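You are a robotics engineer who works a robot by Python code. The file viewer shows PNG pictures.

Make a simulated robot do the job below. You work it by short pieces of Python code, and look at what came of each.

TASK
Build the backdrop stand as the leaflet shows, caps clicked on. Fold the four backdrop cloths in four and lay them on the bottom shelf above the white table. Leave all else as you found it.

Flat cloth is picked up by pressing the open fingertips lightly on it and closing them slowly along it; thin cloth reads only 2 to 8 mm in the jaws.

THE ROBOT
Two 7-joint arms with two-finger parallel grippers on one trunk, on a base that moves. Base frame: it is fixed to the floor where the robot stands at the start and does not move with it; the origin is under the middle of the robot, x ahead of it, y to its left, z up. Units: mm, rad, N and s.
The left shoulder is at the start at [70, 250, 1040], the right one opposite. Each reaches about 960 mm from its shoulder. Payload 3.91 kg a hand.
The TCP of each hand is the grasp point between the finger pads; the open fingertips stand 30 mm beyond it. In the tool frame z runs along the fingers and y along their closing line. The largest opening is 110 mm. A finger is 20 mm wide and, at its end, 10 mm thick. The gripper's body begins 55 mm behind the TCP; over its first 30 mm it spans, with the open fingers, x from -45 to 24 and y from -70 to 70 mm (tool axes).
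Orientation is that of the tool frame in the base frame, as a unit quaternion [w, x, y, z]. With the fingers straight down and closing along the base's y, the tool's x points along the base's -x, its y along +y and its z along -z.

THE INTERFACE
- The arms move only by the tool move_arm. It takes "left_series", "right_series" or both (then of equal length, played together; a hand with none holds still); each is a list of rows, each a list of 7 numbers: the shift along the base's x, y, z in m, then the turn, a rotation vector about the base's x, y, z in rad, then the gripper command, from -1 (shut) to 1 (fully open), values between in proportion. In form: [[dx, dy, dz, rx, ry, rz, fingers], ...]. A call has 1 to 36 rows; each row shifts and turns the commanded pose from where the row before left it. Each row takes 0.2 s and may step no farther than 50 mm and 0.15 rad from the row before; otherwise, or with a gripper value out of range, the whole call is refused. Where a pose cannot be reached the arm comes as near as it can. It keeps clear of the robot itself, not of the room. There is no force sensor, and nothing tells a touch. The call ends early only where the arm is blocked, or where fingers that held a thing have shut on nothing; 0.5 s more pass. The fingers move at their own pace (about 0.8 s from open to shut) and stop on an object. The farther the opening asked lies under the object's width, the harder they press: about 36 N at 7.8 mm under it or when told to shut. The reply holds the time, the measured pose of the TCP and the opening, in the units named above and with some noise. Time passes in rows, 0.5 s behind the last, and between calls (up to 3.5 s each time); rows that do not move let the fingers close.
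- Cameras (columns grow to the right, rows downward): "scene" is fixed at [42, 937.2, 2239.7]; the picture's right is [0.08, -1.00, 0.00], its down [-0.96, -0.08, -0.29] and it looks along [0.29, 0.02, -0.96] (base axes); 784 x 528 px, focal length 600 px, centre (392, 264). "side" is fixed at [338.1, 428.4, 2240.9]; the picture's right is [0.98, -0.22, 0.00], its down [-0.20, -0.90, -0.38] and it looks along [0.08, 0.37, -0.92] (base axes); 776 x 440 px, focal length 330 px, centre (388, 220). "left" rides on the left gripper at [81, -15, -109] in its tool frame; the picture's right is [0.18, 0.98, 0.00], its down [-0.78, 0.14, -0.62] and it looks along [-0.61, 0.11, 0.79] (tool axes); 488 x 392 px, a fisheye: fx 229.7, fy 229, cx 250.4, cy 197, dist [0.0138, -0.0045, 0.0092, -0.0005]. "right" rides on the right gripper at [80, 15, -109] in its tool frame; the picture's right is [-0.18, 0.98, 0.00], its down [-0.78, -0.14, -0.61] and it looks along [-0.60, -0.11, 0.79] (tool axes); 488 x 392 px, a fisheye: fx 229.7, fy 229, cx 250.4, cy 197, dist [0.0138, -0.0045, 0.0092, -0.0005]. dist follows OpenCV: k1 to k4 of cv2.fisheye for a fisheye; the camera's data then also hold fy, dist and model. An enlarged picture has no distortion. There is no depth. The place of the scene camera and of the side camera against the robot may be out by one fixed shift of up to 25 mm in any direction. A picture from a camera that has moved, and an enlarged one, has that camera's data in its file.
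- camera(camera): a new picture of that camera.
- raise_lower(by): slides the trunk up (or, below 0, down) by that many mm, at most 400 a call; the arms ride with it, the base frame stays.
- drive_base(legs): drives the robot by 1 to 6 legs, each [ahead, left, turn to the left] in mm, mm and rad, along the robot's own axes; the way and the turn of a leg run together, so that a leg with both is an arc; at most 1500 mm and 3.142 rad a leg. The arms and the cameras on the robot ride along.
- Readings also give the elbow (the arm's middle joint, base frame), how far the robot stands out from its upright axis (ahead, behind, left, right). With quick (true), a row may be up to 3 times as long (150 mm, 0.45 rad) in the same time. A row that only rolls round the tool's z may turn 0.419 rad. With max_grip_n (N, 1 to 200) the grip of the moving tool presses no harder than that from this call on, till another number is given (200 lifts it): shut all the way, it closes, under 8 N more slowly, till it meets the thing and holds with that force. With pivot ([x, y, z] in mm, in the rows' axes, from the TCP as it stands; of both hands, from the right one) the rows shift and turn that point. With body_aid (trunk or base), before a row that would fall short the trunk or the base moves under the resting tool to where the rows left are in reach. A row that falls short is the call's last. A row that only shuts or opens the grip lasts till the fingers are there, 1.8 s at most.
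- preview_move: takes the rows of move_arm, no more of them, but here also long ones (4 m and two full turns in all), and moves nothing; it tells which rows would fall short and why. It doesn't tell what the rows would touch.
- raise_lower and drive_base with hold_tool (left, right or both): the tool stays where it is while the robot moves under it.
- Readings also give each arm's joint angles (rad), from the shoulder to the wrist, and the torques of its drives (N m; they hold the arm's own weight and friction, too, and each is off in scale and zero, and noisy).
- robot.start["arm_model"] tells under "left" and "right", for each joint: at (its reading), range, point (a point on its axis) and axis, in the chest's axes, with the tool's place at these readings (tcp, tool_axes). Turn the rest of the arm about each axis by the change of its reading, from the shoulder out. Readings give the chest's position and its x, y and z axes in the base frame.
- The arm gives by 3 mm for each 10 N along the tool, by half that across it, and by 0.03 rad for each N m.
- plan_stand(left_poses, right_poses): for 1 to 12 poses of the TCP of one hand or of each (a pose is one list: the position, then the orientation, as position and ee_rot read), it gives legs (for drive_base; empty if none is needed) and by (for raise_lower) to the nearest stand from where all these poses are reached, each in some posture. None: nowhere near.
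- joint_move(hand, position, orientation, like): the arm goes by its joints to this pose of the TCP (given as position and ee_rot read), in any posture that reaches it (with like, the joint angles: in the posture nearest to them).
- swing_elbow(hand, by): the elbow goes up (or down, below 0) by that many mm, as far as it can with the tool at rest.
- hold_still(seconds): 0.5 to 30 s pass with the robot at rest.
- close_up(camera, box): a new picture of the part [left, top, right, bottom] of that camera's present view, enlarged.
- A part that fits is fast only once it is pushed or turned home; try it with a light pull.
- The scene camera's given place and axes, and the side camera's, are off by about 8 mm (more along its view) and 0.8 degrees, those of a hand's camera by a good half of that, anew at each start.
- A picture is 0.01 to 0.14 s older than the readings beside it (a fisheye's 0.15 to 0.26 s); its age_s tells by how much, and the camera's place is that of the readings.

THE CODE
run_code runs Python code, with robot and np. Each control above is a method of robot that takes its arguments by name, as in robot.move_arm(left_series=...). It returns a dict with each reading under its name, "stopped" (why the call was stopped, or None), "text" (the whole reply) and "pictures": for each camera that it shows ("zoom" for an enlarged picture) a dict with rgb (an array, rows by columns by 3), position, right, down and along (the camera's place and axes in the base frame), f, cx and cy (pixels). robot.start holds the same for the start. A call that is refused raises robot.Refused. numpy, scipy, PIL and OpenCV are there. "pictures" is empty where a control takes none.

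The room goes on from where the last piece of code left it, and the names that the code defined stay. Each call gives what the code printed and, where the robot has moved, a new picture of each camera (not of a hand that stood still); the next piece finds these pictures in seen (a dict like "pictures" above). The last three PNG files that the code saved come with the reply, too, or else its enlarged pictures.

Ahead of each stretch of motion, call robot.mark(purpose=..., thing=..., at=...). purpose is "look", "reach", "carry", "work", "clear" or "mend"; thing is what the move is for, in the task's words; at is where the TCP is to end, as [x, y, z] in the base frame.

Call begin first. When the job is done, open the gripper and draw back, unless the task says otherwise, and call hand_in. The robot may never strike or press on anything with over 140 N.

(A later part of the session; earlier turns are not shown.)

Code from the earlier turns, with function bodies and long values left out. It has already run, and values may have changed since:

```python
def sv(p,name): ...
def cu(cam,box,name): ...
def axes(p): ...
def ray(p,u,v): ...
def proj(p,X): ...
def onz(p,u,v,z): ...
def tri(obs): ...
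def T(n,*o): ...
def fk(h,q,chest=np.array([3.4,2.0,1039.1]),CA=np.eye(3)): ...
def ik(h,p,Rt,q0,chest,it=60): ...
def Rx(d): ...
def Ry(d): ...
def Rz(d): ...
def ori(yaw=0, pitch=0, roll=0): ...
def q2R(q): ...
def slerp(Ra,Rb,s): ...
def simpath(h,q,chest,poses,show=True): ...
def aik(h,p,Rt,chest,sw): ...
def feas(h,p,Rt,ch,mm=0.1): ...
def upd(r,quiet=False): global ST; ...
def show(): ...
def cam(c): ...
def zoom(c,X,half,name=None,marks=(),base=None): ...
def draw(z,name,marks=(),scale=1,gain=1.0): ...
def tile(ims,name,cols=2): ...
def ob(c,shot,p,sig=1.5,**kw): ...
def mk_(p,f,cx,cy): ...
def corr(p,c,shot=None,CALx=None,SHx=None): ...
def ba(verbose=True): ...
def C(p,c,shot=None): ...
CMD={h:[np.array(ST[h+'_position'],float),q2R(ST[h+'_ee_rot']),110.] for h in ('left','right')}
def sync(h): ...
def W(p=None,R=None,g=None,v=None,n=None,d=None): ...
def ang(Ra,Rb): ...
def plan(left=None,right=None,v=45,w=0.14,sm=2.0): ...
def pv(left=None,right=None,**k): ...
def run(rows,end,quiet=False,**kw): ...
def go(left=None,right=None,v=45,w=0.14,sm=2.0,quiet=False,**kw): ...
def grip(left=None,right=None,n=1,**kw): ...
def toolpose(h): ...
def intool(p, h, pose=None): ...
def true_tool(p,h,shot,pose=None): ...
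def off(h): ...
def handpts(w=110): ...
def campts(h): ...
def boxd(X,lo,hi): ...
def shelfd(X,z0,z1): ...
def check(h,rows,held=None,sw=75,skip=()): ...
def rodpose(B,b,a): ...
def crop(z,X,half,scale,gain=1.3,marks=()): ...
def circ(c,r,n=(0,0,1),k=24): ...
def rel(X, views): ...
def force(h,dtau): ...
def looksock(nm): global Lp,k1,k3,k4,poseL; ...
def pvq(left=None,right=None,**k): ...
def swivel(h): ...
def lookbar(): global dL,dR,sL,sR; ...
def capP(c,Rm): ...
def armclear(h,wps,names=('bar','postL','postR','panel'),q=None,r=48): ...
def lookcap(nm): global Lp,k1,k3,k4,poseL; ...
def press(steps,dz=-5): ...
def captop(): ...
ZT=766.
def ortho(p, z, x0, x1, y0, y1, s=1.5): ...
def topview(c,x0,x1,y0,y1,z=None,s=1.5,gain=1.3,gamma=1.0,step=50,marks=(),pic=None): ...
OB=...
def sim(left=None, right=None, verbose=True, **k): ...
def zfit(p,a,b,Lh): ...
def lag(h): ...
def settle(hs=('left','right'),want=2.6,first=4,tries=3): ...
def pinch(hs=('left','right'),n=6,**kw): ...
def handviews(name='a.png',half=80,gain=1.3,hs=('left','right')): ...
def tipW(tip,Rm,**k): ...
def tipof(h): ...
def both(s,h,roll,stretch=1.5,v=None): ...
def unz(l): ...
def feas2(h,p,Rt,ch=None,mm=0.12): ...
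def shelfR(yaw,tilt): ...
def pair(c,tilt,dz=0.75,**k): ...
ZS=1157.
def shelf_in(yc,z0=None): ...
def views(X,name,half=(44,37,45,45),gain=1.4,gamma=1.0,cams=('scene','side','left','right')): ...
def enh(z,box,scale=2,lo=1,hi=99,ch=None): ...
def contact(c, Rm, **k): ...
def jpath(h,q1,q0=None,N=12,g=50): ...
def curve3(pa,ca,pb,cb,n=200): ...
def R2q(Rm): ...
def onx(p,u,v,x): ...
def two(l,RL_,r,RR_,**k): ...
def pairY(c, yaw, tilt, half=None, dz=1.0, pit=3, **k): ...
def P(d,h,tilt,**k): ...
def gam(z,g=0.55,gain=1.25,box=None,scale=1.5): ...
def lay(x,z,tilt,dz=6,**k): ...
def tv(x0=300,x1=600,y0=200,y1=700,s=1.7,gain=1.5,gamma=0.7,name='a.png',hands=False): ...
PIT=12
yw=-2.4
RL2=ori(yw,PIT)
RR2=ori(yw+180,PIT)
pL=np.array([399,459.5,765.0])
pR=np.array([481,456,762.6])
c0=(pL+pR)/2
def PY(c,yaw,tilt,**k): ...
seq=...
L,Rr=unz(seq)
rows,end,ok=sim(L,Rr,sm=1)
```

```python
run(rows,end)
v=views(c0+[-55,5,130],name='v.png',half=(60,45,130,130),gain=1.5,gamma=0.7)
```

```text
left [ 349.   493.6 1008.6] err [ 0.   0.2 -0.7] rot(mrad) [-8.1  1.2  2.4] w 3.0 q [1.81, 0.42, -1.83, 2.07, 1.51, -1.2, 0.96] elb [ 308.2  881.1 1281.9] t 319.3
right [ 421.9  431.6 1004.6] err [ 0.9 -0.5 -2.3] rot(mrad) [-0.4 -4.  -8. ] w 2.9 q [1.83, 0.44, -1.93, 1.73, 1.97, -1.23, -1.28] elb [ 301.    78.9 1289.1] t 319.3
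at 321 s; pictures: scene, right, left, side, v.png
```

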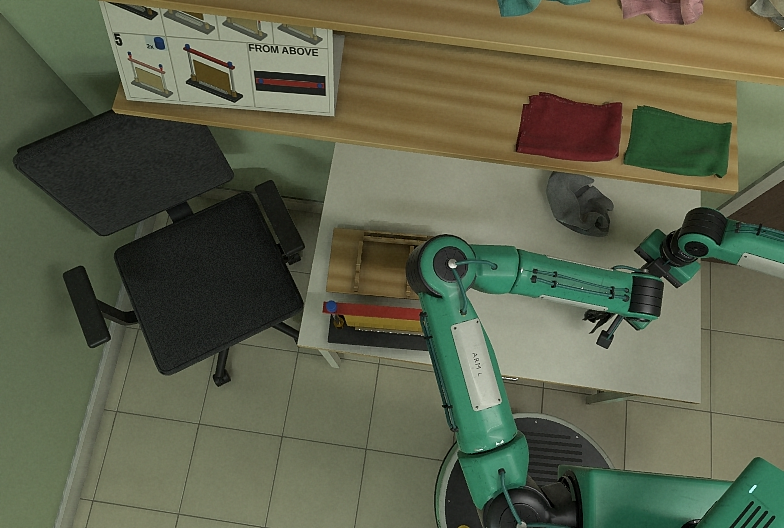

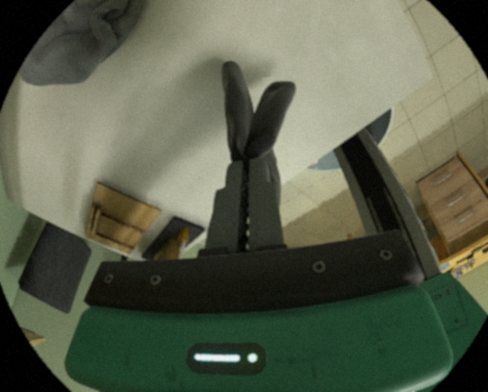

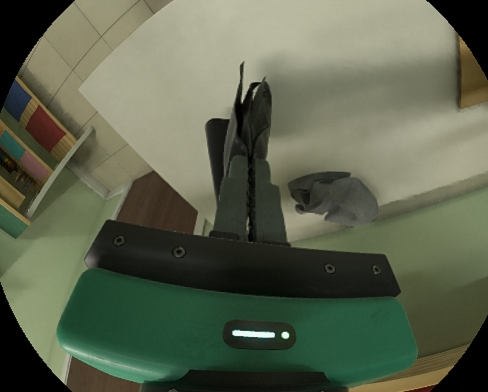

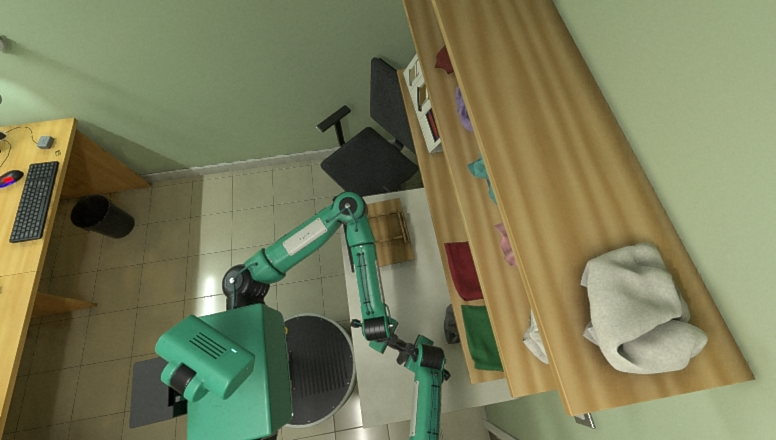

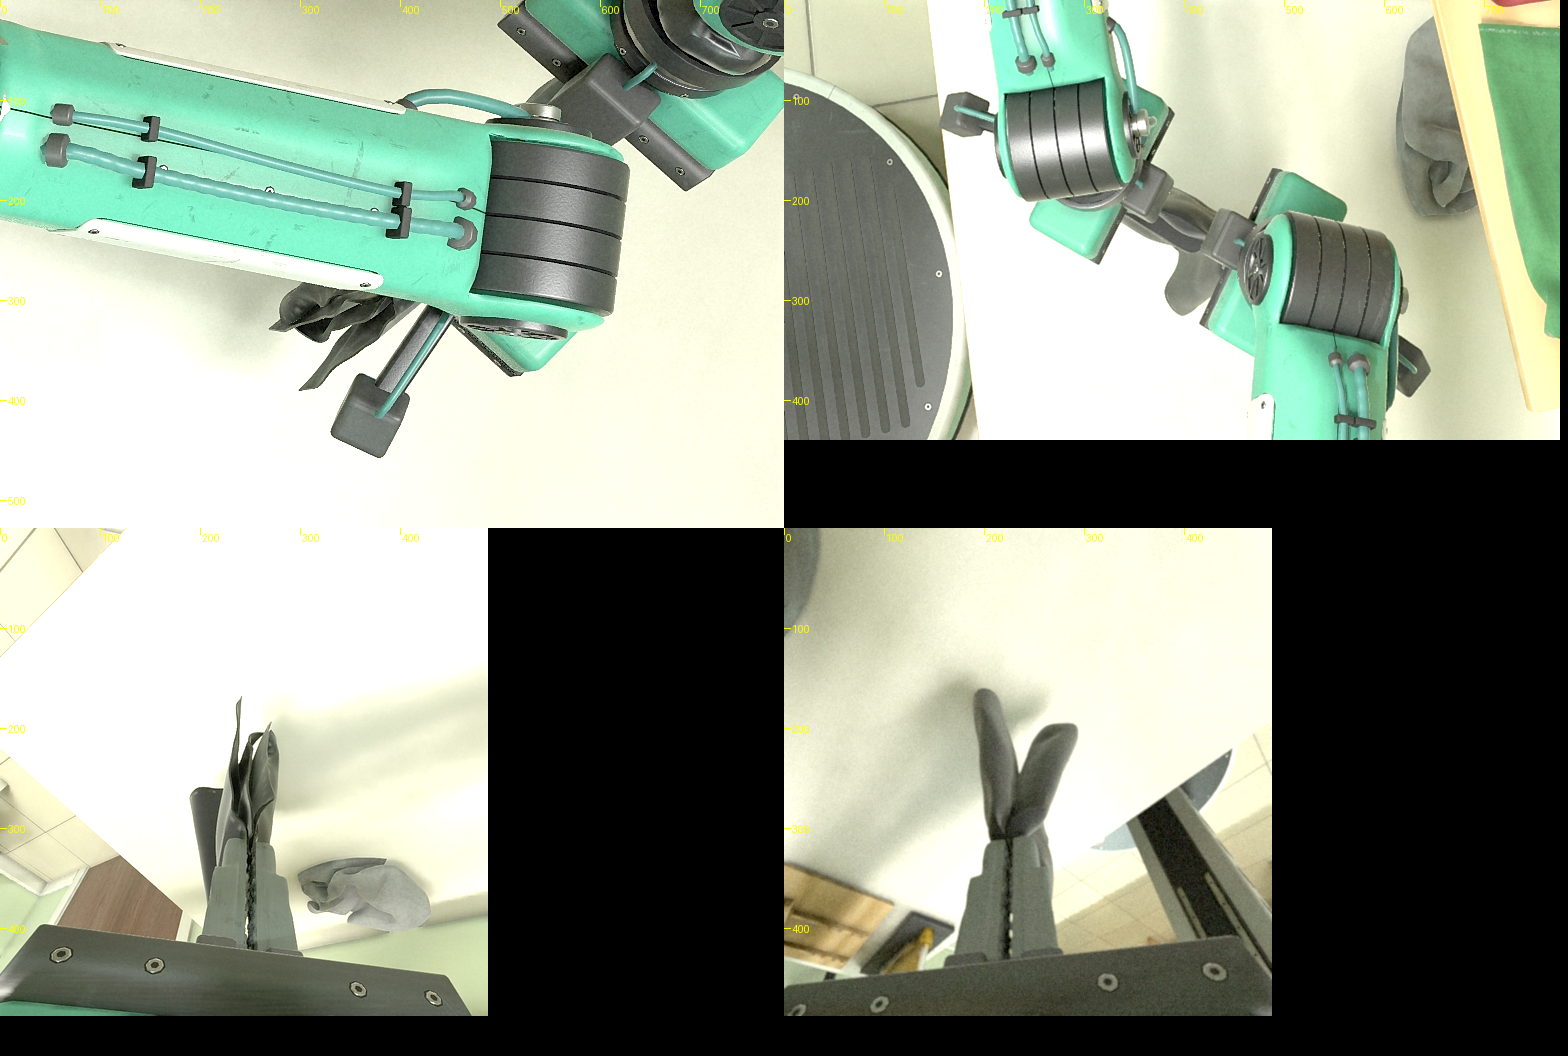

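```python
fx=shelf_in(590)
def P(d,h,tilt,**k): return PY(fx(d)+[0,0,ZS+h],-93.3,tilt,**k)
seq=[PY([400,510,1080],-80,15),PY([440,570,1260],-93.3,55),P(-50,205,82)]
L,Rr=unz(seq); rows,end,ok=sim(L,Rr,sm=2)
robot.mark(purpose='carry',thing='black backdrop cloth',at=[595,850,1190])
if ok:
    run(rows,end)
    r=robot.drive_base(legs=[[0,220,0]]); upd(r); sync('left'); sync('right')
v=views((tipof('left')+tipof('right'))/2+[0,0,-80],name='v.png',half=(60,45,150,150),gain=1.5,gamma=0.7)
```

```text
16 rows; ik err 0.000 limit (0.3, 'left', 4, 10) {('r', 'hand', 'shelf1'): (35, 0), 'hand-hand': (24, 2)}
   every row is in reach
   left [2.13, 0.91, -1.67, 2.11, 0.73, -0.97, -0.21] [ 168.3 1034.5 1339.7]
   right [2.49, 0.14, -2.03, 1.84, 0.85, -1.11, 0.38] [ 193.   192.3 1511.6]
left [ 495.3  647.  1365.5] err [ 0.4 -0.9 -1.8] rot(mrad) [3.5 4.5 3.4] w 2.8 q [2.13, 0.9, -1.66, 2.11, 0.73, -1.0, -0.22] elb [ 170.  1034.  1339.9] t 325.3
right [ 490.8  553.6 1361.5] err [ 1.3  0.1 -3.4] rot(mrad) [ 4.9  4.1 -3.7] w 2.7 q [2.48, 0.16, -2.02, 1.85, 0.84, -1.13, 0.38] elb [ 195.1  189.  1508.1] t 325.3
left [ 495.7  869.4 1365.3] w 2.8 q [2.13, 0.9, -1.66, 2.11, 0.73, -1.0, -0.21] elb [ 169.1 1254.1 1338.9]
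right [ 491.2  775.5 1361.2] w 2.7 q [2.48, 0.16, -2.02, 1.85, 0.83, -1.14, 0.38] elb [ 196.   409.1 1507.8]
t 327.6 base [-124.8, 705.8, -0.003] chest [-121.7, 706.3, 1199.4]
at 329 s; pictures: scene, right, left, side, v.png
```

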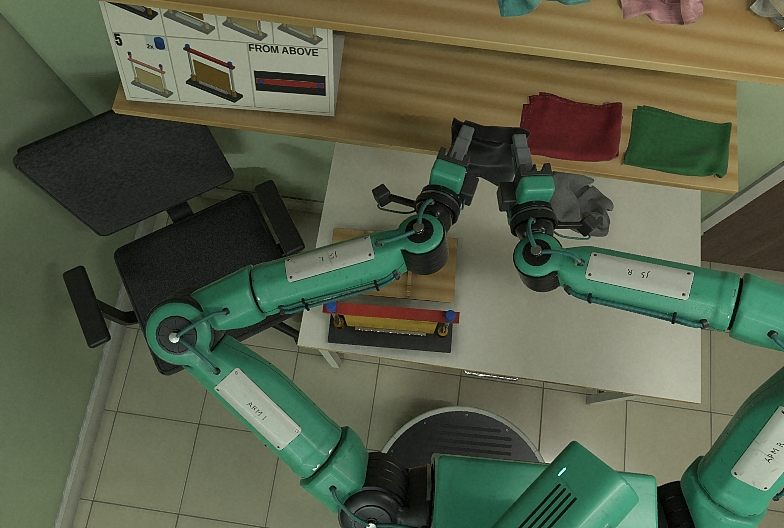

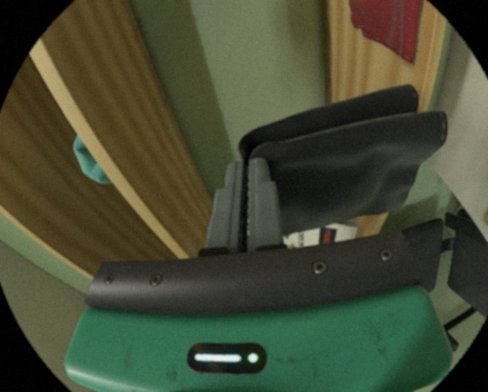

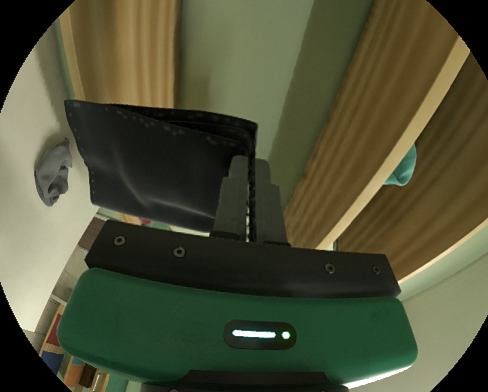

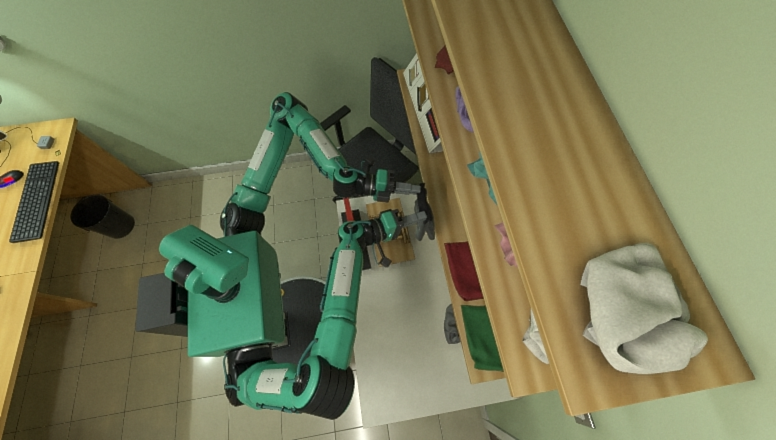

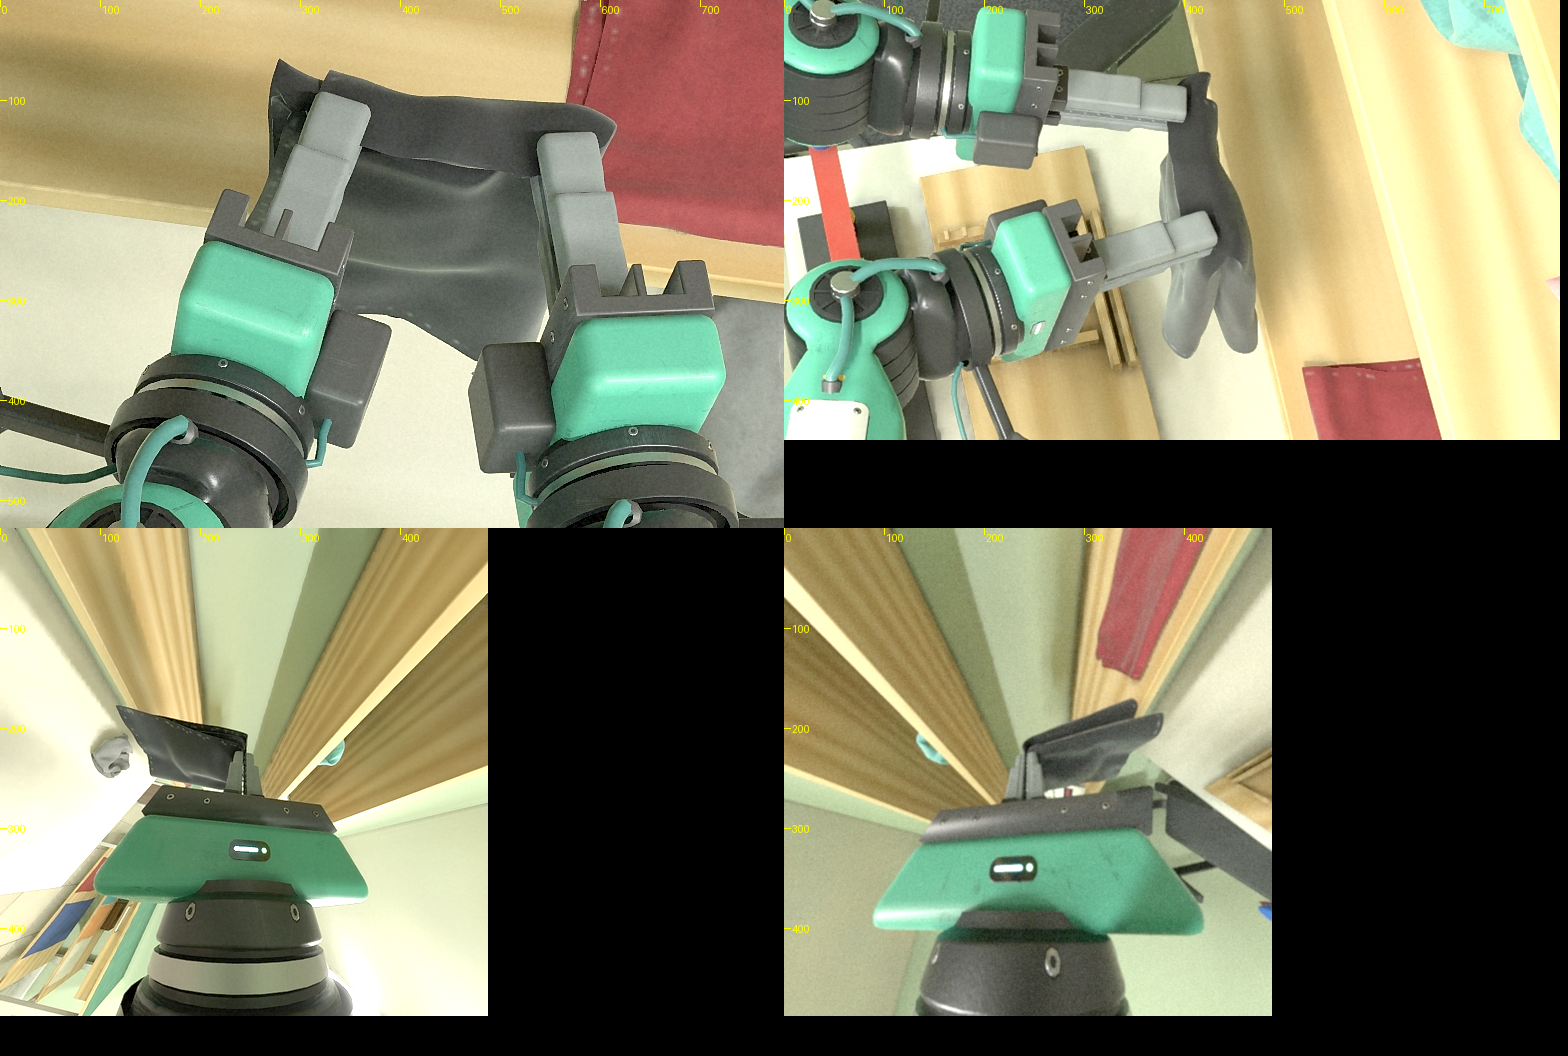

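```python
print('near crease',tri([(v['side'],400,357),(v['right'],378,187)]),'far crease',tri([(v['side'],462,352),(v['right'],350,173)]))
print('near left',tri([(v['left'],117,178),(v['right'],332,250)]))
print('tipR',tri([(v['scene'],568,133),(v['side'],431,230)]),tipof('right'),'tipL',tri([(v['scene'],345,97),(v['side'],403,103)]),tipof('left'))
```

```text
near crease (array([ 513.9,  755.6, 1198. ]), [0.2, 0.2]) far crease (array([ 555.4,  750. , 1199.6]), [0.3, 0.3])
near left (array([ 527.1,  886.2, 1195.3]), [1.2, 1.2])
tipR (array([ 522.4,  775.6, 1364.9]), [0.2, 0.2]) [ 520.6  780.  1357.2] tipL (array([ 526.5,  857.6, 1370.6]), [0.2, 0.2]) [ 524.4  861.6 1361.1]
at 329 s; pictures: none, as the robot has not moved
```

```python
fx=shelf_in(812)
seq=[P(20,194,82),P(212,188,80),P(220,150,78,v=25),P(160,132,76,v=30),P(100,88,72,v=32),P(62,44,66,v=28),P(38,18,62,v=20)]
L,Rr=unz(seq); rows,end,ok=sim(L,Rr,sm=1.2)
if ok: run(rows,end)
v=views(fx(120)+[0,0,ZS+10],name='v.png',half=(55,45,130,130),gain=1.5,gamma=0.7)
```

```text
17 rows; ik err 0.000 limit (0.35, 'right', 2, 7) {'hand-hand': (29, 0), ('l', 'hand', 'shelf2'): (30, 5), ('r', 'hand', 'shelf2'): (32, 5), ('r', 'hand', 'shelf1'): (7, 16), ('l', 'hand', 'shelf1'): (10, 16)}
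   every row is in reach
   left [1.91, 0.77, -1.81, 1.84, 0.84, -0.81, -0.29] [ 229.4 1219.4 1296.9]
   right [2.16, 0.1, -2.13, 1.6, 0.93, -0.9, 0.28] [ 282.3  429.  1414.1]
left [ 598.4  863.  1189.7] err [-0.5 -1.6 -0.3] rot(mrad) [ 4.  -5.  -0.6] w 2.8 q [1.91, 0.78, -1.8, 1.85, 0.84, -0.83, -0.29] elb [ 228.1 1220.  1294.1] t 332.7
right [ 593.1  768.8 1187.6] err [-0.4 -1.4  0. ] rot(mrad) [-1.2 -2.6  0.1] w 2.7 q [2.17, 0.12, -2.12, 1.62, 0.92, -0.91, 0.29] elb [ 280.1  424.1 1416. ] t 332.7
at 333 s; pictures: scene, right, left, side, v.png
```

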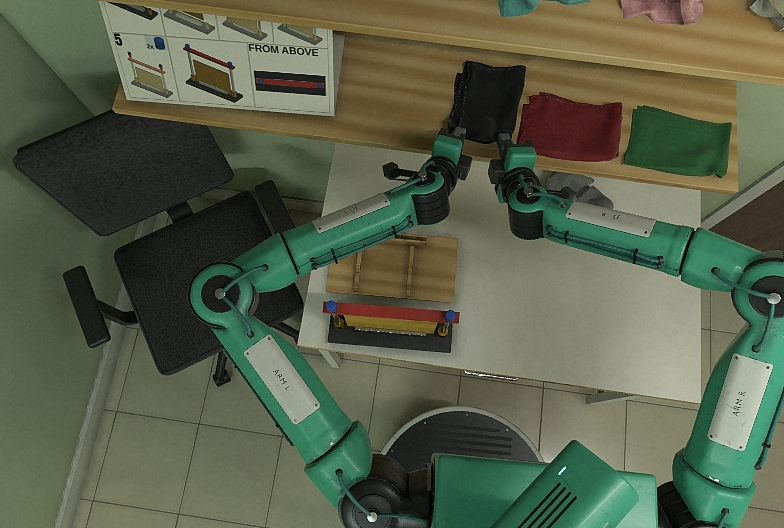

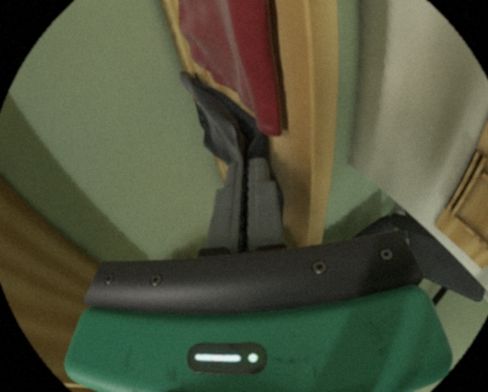

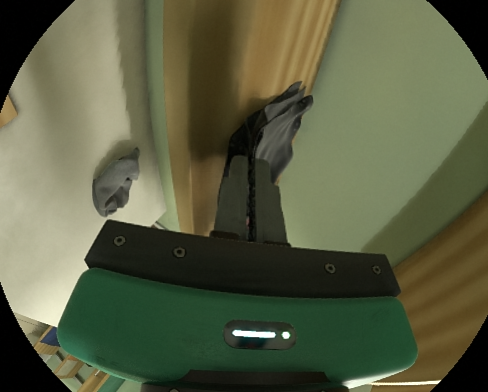

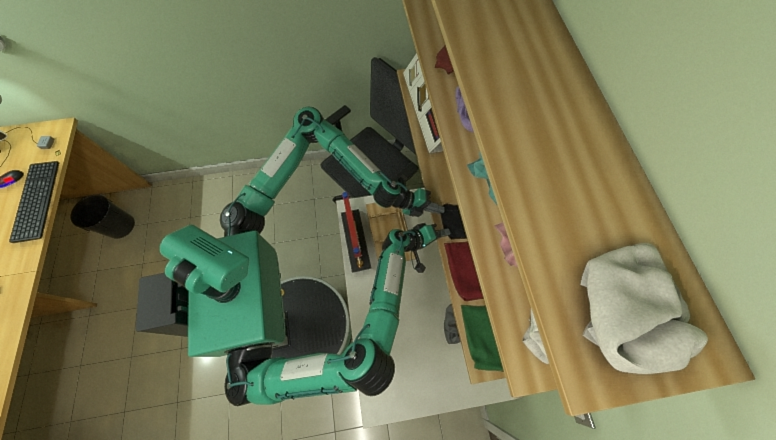

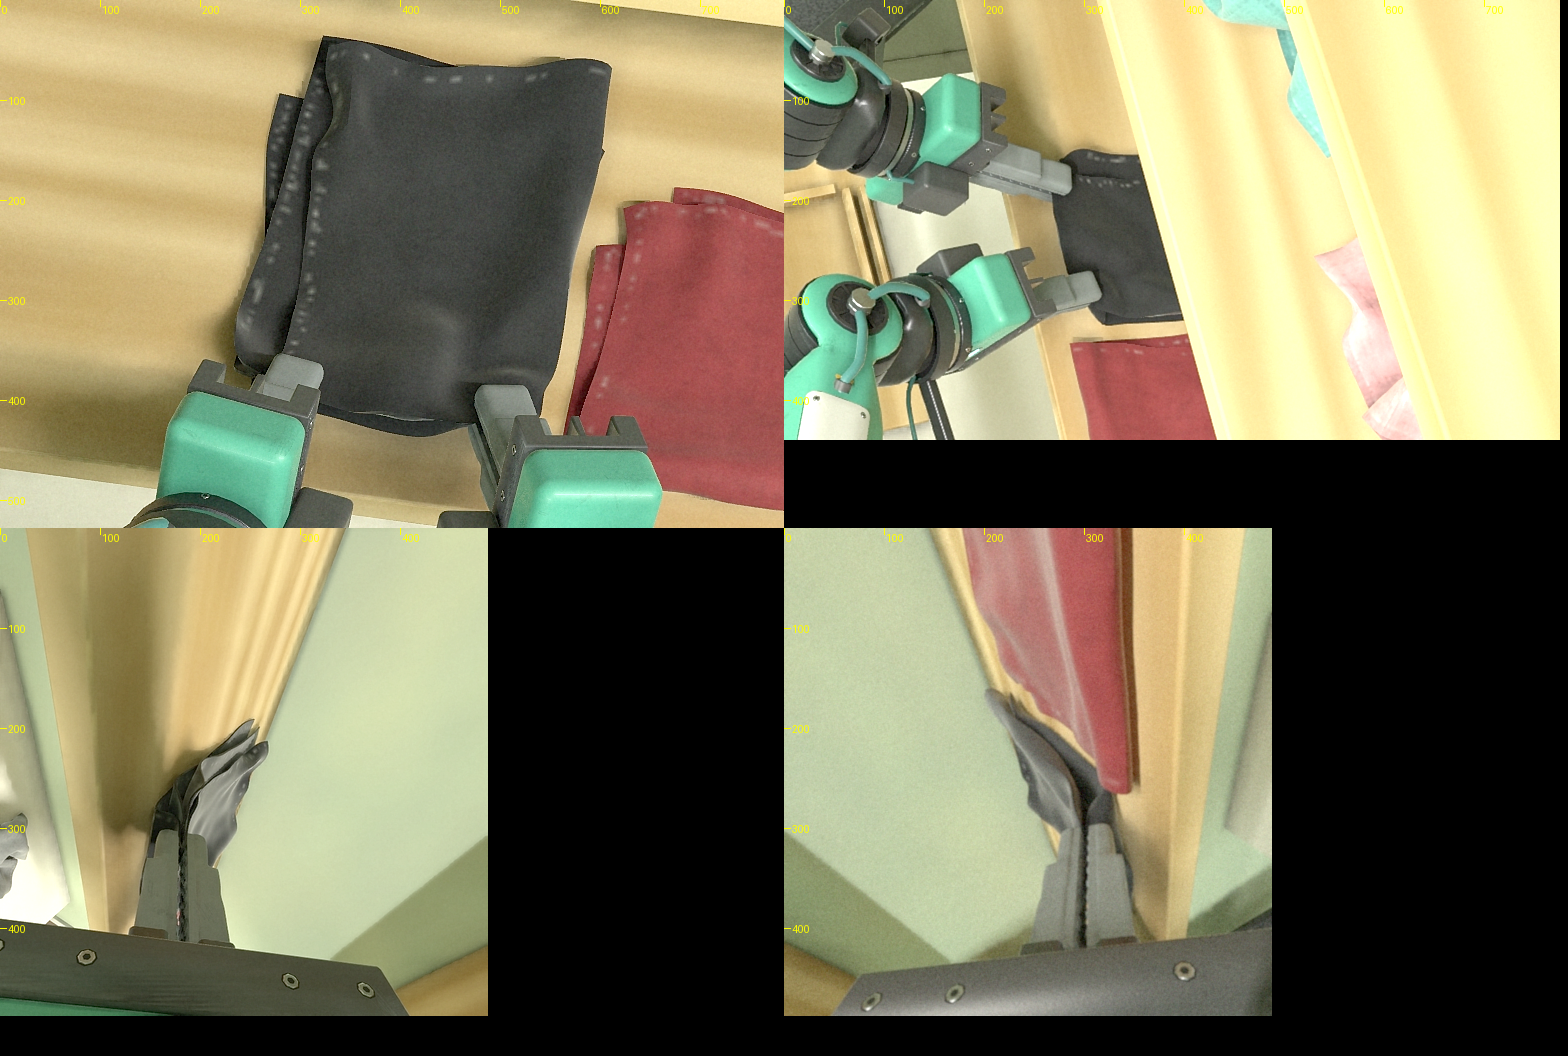

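```python
robot.mark(purpose='clear',thing='black backdrop cloth',at=[495,868,1205])
seq=[P(36,19,62,g=15,n=2),P(0,24,62,v=20),P(-68,30,58,v=35)]
L,Rr=unz(seq); rows,end,ok=sim(L,Rr,sm=0.8)
if ok: run(rows,end)
im=topview('scene',540,860,280,1150,z=ZS+5,s=1.8,gain=1.4,gamma=0.8); im.save('b.png')
gl=C(zoom('left',[660,500,785],36),'left'); gs=C(zoom('scene',[670,500,785],36),'scene'); gr=C(zoom('right',[660,500,785],48),'right'); gd=C(zoom('side',[640,500,785],24),'side')
tile([enh(gl,[0,0,488,488],1.5),enh(gs,[100,0,700,528],1.39),enh(gr,[0,0,488,488],1.5),enh(gd,[100,0,700,440],1.39)],'c.png')
```

```text
7 rows; ik err 0.000 limit (0.38, 'left', 4, 6) {('l', 'hand', 'shelf1'): (5, 2), ('r', 'hand', 'shelf1'): (3, 2), 'hand-hand': (29, 0)}
   every row is in reach
   left [2.0, 0.91, -1.78, 2.13, 0.94, -0.99, -0.24] [ 185.1 1256.2 1306.6]
   right [2.27, 0.14, -2.04, 1.86, 1.04, -1.05, 0.38] [ 255.1  416.1 1451.5]
left [ 493.7  869.3 1204.8] err [-0.2 -1.4  1. ] rot(mrad) [-5.  -3.2 -0.7] w 15.0 q [2.0, 0.91, -1.77, 2.14, 0.94, -1.0, -0.24] elb [ 183.9 1256.  1306. ] t 335.4
right [ 487.3  775.1 1202.6] err [-1.2 -1.2  1.2] rot(mrad) [ 0.9 -4.4 -0.2] w 14.8 q [2.28, 0.15, -2.03, 1.88, 1.03, -1.06, 0.38] elb [ 252.1  412.2 1451.9] t 335.4
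at 335 s; pictures: scene, right, left, side, b.png, c.png
```

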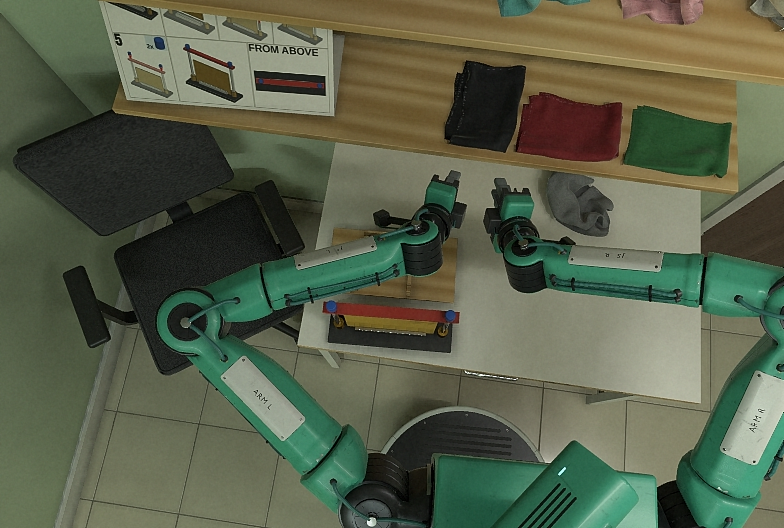

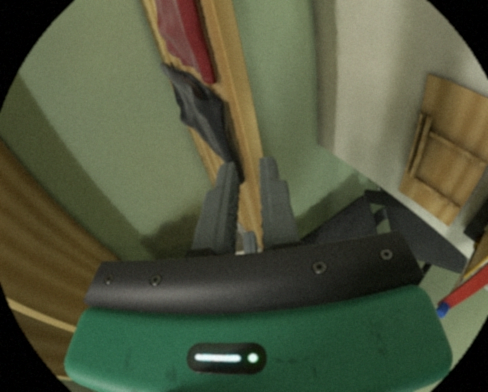

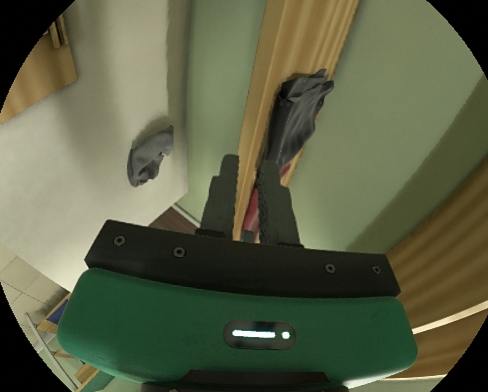

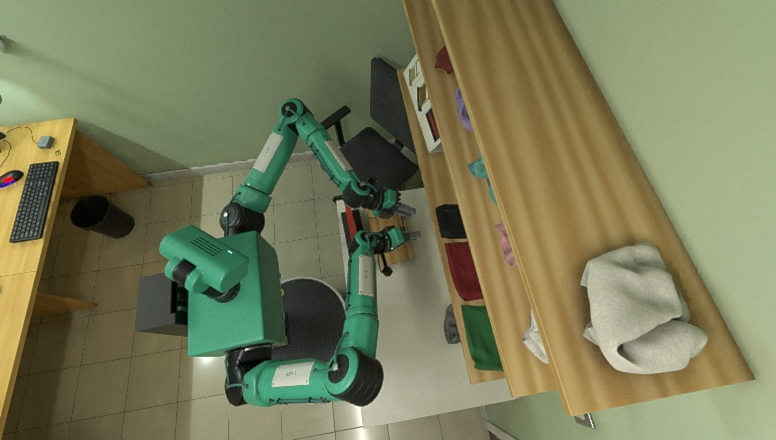

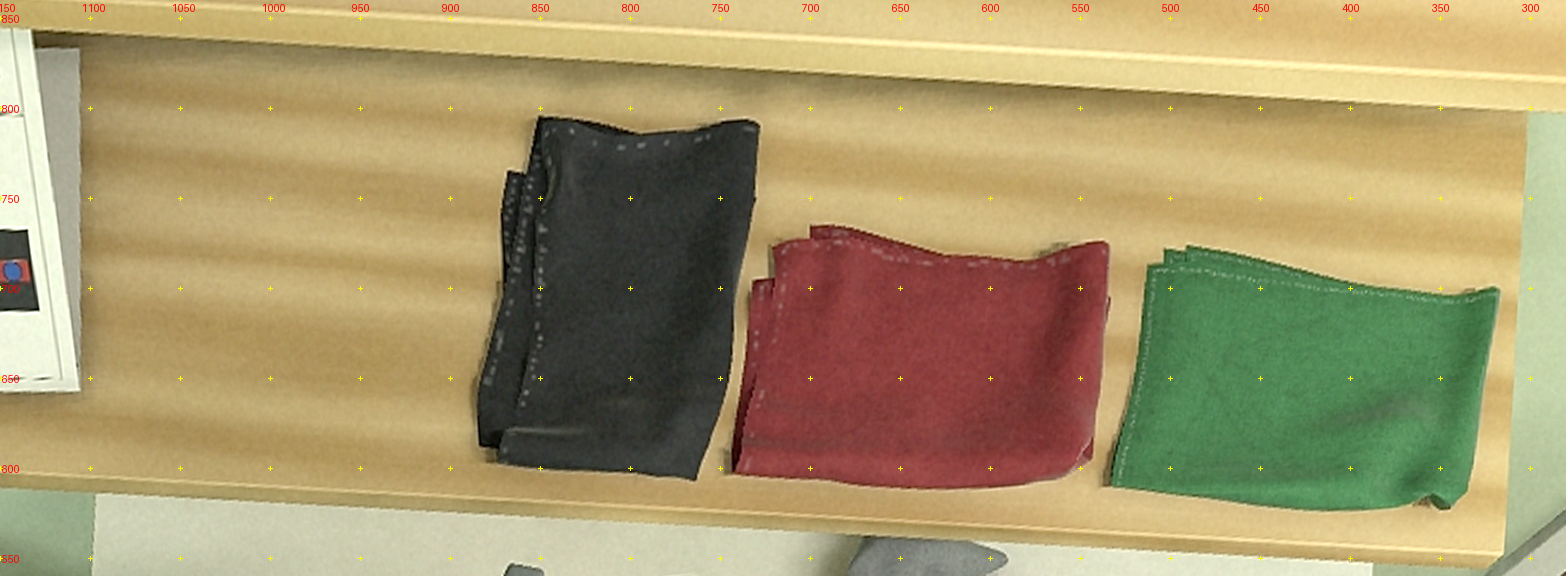

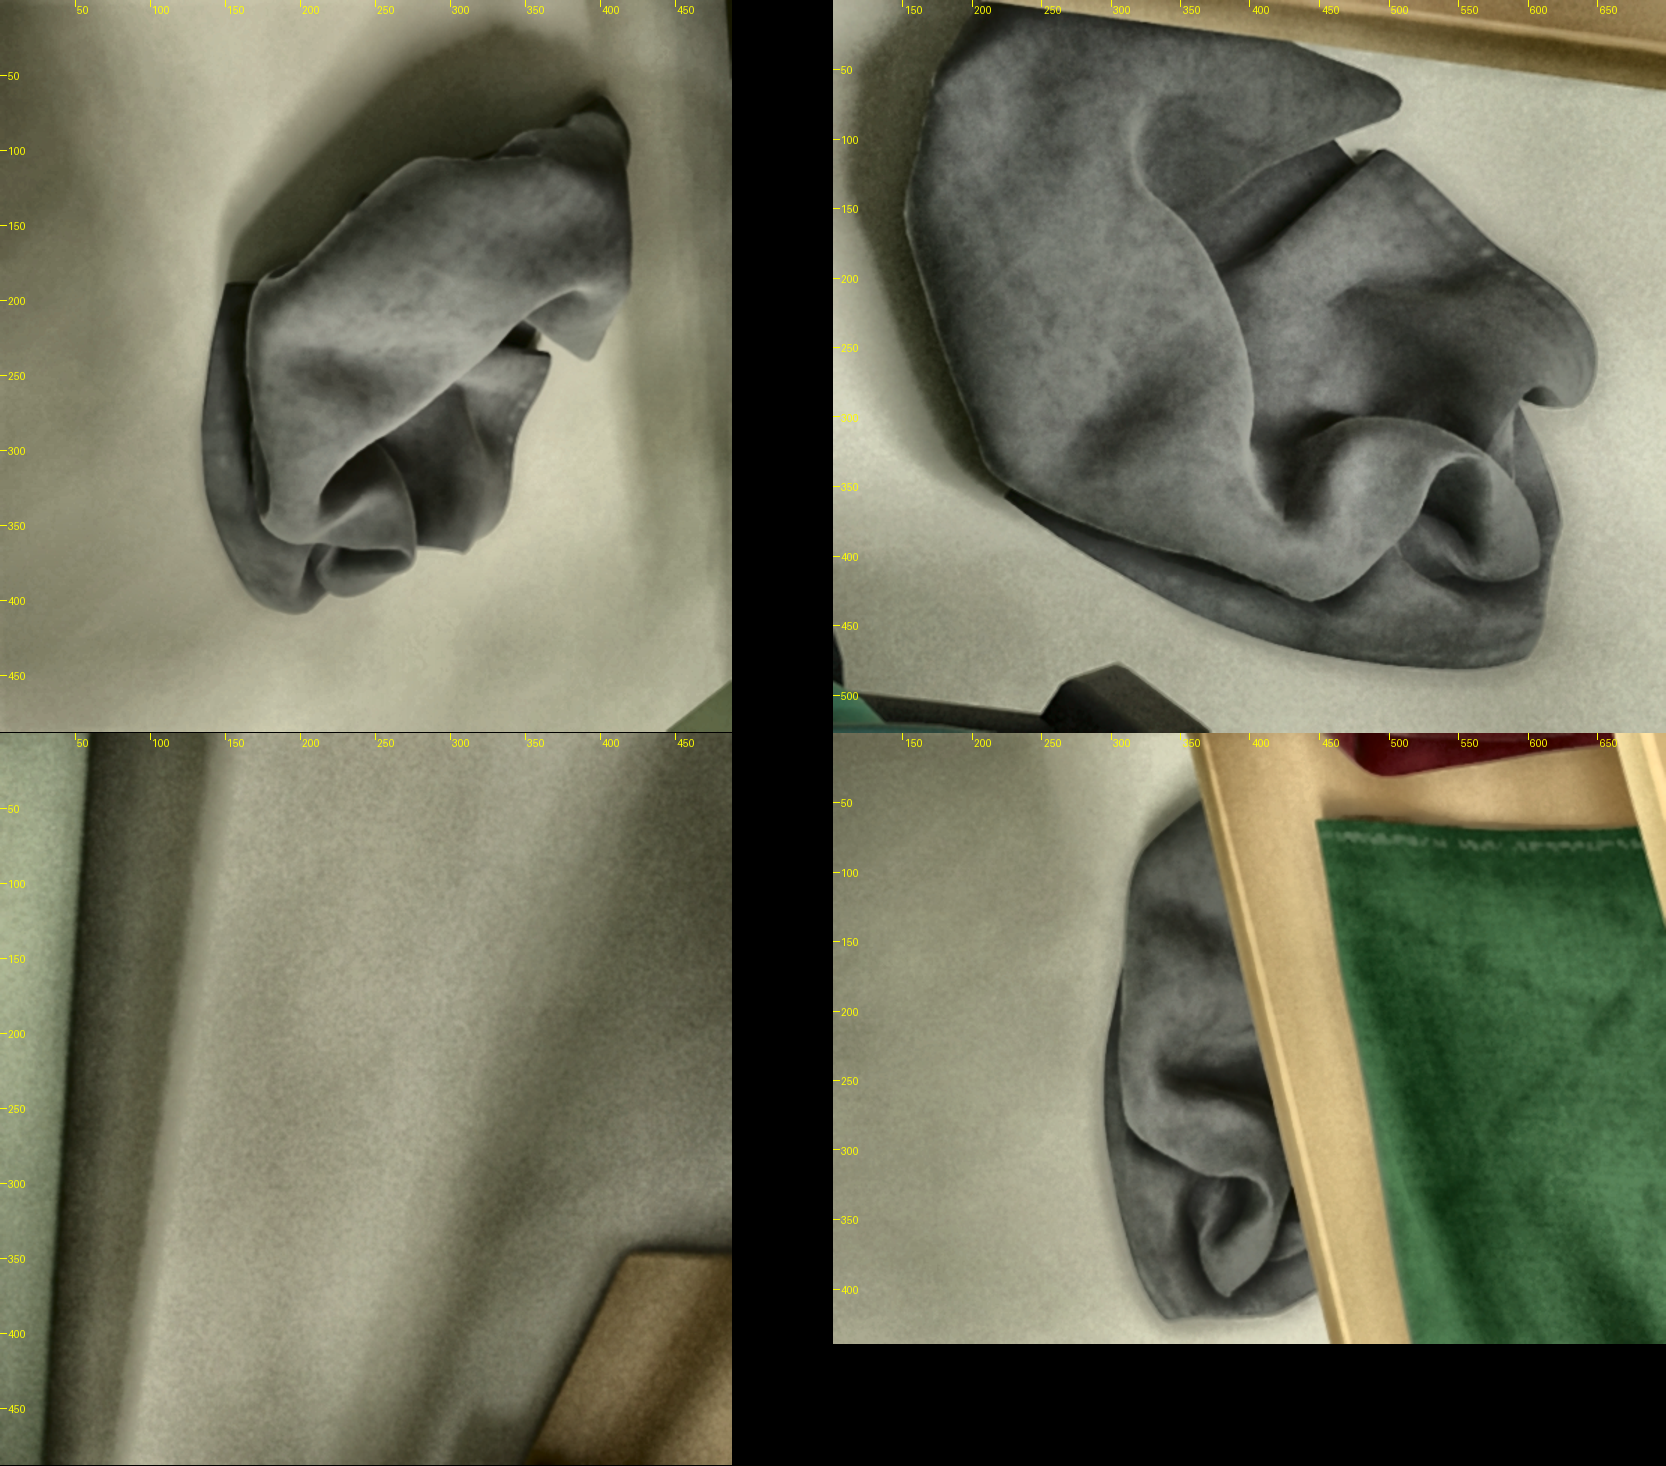

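```python
print('corner',tri([(gs,222,357),(gl,150,188)]),onz(gs,222,357,768),onz(gl,150,188,768))
for uv in [(260,385),(320,420),(400,455),(500,477),(600,472)]: print('hem',np.round(onz(gs,*uv,768),1))
print('side hem',np.round(onz(gl,170,187,768),1),np.round(onz(gs,230,350,768),1))
print('overhang vs side'); e=curve3(gs,[(175,270),(212,335),(260,365),(320,392),(380,410),(440,432)],gd,[(362,50),(325,85),(312,130),(308,200),(308,260),(315,290),(350,310)])
print('overhang vs left'); e=curve3(gs,[(155,150),(175,270),(212,335),(260,365),(320,392),(380,410),(440,432)],gl,[(280,105),(240,135),(200,172),(172,190),(165,230),(168,280),(172,330),(180,352),(200,362)])
```

```text
corner (array([624.8, 560.7, 761.7]), [1.6, 1.6]) [620.5 562.4 768. ] [623.7 565.8 768. ]
hem [611.2 548.9 768. ]
hem [599.9 527.7 768. ]
hem [589.4 499.6 768. ]
hem [584.3 464.6 768. ]
hem [589.3 429.6 768. ]
side hem [632.8 560.8 768. ] [623.4 559.6 768. ]
overhang vs side
(175, 270) [645.4 582.9 782.8] [0.5, 0.5] 0
(212, 335) [622.7 569.8 782.6] [0.1, 0.1] 36
(260, 365) [611.9 553.7 785.3] [0.1, 0.1] 63
(320, 392) [604.2 532.3 783.9] [0.0, 0.0] 97
(380, 410) [596.9 513.5 790.6] [0.1, 0.1] 126
(440, 432) [593.2 490.4 783.4] [0.0, 0.0] 163
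overhang vs left
(155, 150) [686.  593.1 792.4] [0.6, 0.6] 0
(175, 270) [640.3 586.4 796.1] [0.1, 0.1] 57
(212, 335) [620.  571.5 789.1] [0.0, 0.0] 93
(260, 365) [607.4 556.6 796.4] [0.0, 0.0] 121
(320, 392) [595.7 538.4 805.4] [0.0, 0.0] 152
(380, 410) [592.6 516.6 801.2] [0.0, 0.0] 171
(440, 432) [593.3 492.5 790.8] [2.6, 2.6] 184
at 335 s; pictures: none, as the robot has not moved
```

```python
robot.mark(purpose='reach',thing='grey backdrop cloth',at=[606,553,788])
r=robot.drive_base(legs=[[0,-222,0]]); upd(r); sync('left'); sync('right')
RG_=ori(-201,-57); e_in=np.array([0.93,-0.36,0]); e_h=np.array([-0.36,-0.93,0])
cK=np.array([621.5,562.5,763.8])+14*e_h+13*e_in
R0L=CMD['left'][1]
L=[tipW([505,630,1060],slerp(R0L,RG_,.35),g=44),tipW([520,590,900],slerp(R0L,RG_,.75)),contact(cK-75*e_in+[0,0,35],RG_),contact(cK-42*e_in+[0,0,9],RG_,v=25)]
RW=ori(72,52); R0R=CMD['right'][1]
Rr=[tipW([470,450,1090],slerp(R0R,RW,.4),g=40),tipW([430,370,1030],slerp(R0R,RW,.8)),tipW([412,335,1005],RW),W()]
rows,end,ok=sim(L,Rr,sm=1.5)
```

```text
left [ 493.4  646.6 1204.8] w 15.0 q [2.0, 0.9, -1.77, 2.14, 0.94, -1.0, -0.24] elb [ 183.7 1034.  1307. ]
right [ 488.1  552.6 1202.4] w 14.8 q [2.28, 0.15, -2.03, 1.88, 1.03, -1.06, 0.38] elb [ 252.9  191.3 1452. ]
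t 337.6 base [-125.0, 482.0, 0.0] chest [-121.3, 482.6, 1200.0]
16 rows; ik err 0.000 limit (0.22, 'left', 3, 13) {('l', 'hand', 'table'): (12, 15)}
   every row is in reach
   left [1.5, 0.38, -2.34, 1.57, -0.08, -0.71, -1.0] [ 320.8  864.9 1161.7]
   right [1.87, 1.07, -2.1, 2.09, 2.09, -0.44, -0.66] [ 145.6 -112.6 1250.1]
at 338 s; pictures: scene, right, left, side
```

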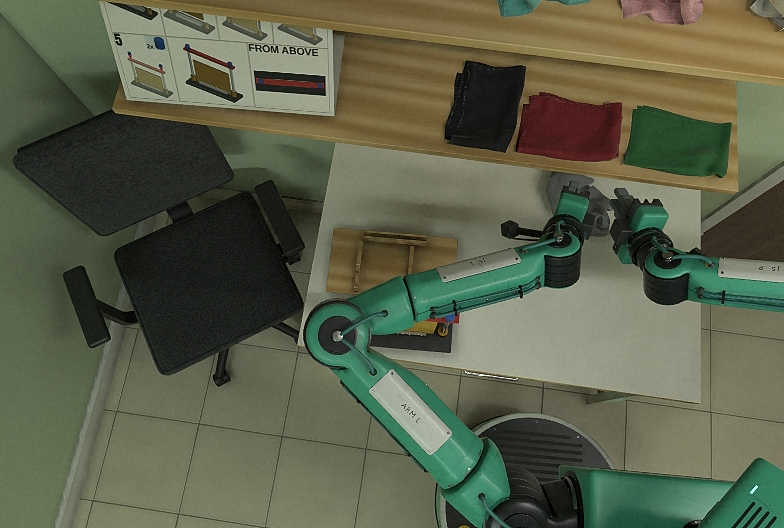

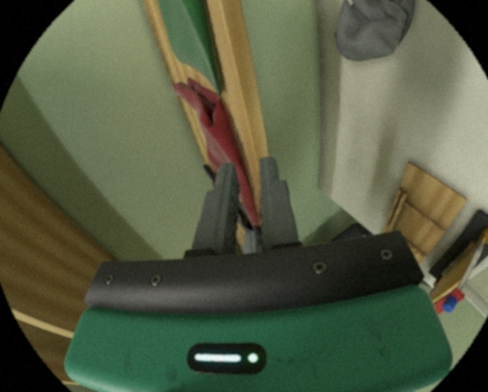

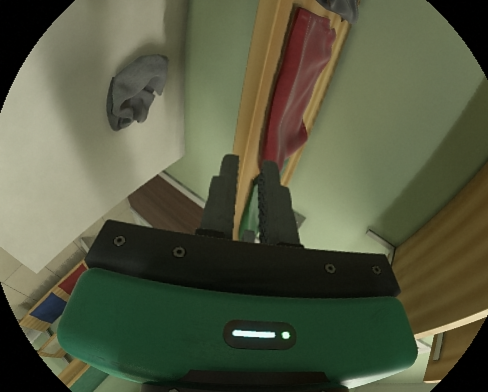

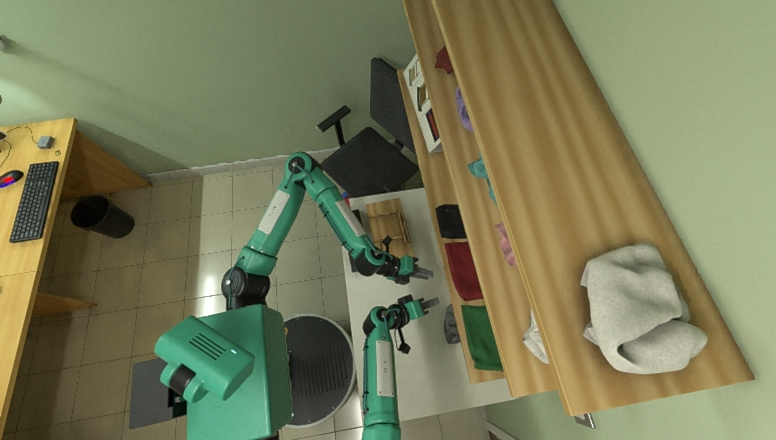

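```python
run(rows,end)
gl=C(zoom('left',[615,548,775],75),'left'); gr=C(zoom('right',[615,548,780],30),'right'); gs=C(zoom('scene',[610,545,780],20),'scene')
tile([enh(gl,[0,0,488,488],1.5),enh(gr,[0,0,488,488],1.5),enh(gs,[100,0,700,528],1.2)],'a.png')
```

```text
left [569.4 569.1 793.3] err [ 0.3  1.3 -0.9] rot(mrad) [ 0.4 -1.7 -1.4] w 45.0 q [1.4, 0.46, -2.16, 1.58, -0.05, -0.71, -1.2] elb [ 303.  895. 1128.] t 341.9
right [ 405.4  312.7 1022.8] err [ 0.7  0.2 -0.7] rot(mrad) [ 0.3  2.6 -2.2] w 40.8 q [1.82, 1.09, -2.04, 2.1, 2.04, -0.46, -0.62] elb [ 140.2 -114.  1242.1] t 341.9
at 342 s; pictures: scene, right, left, side, a.png
```

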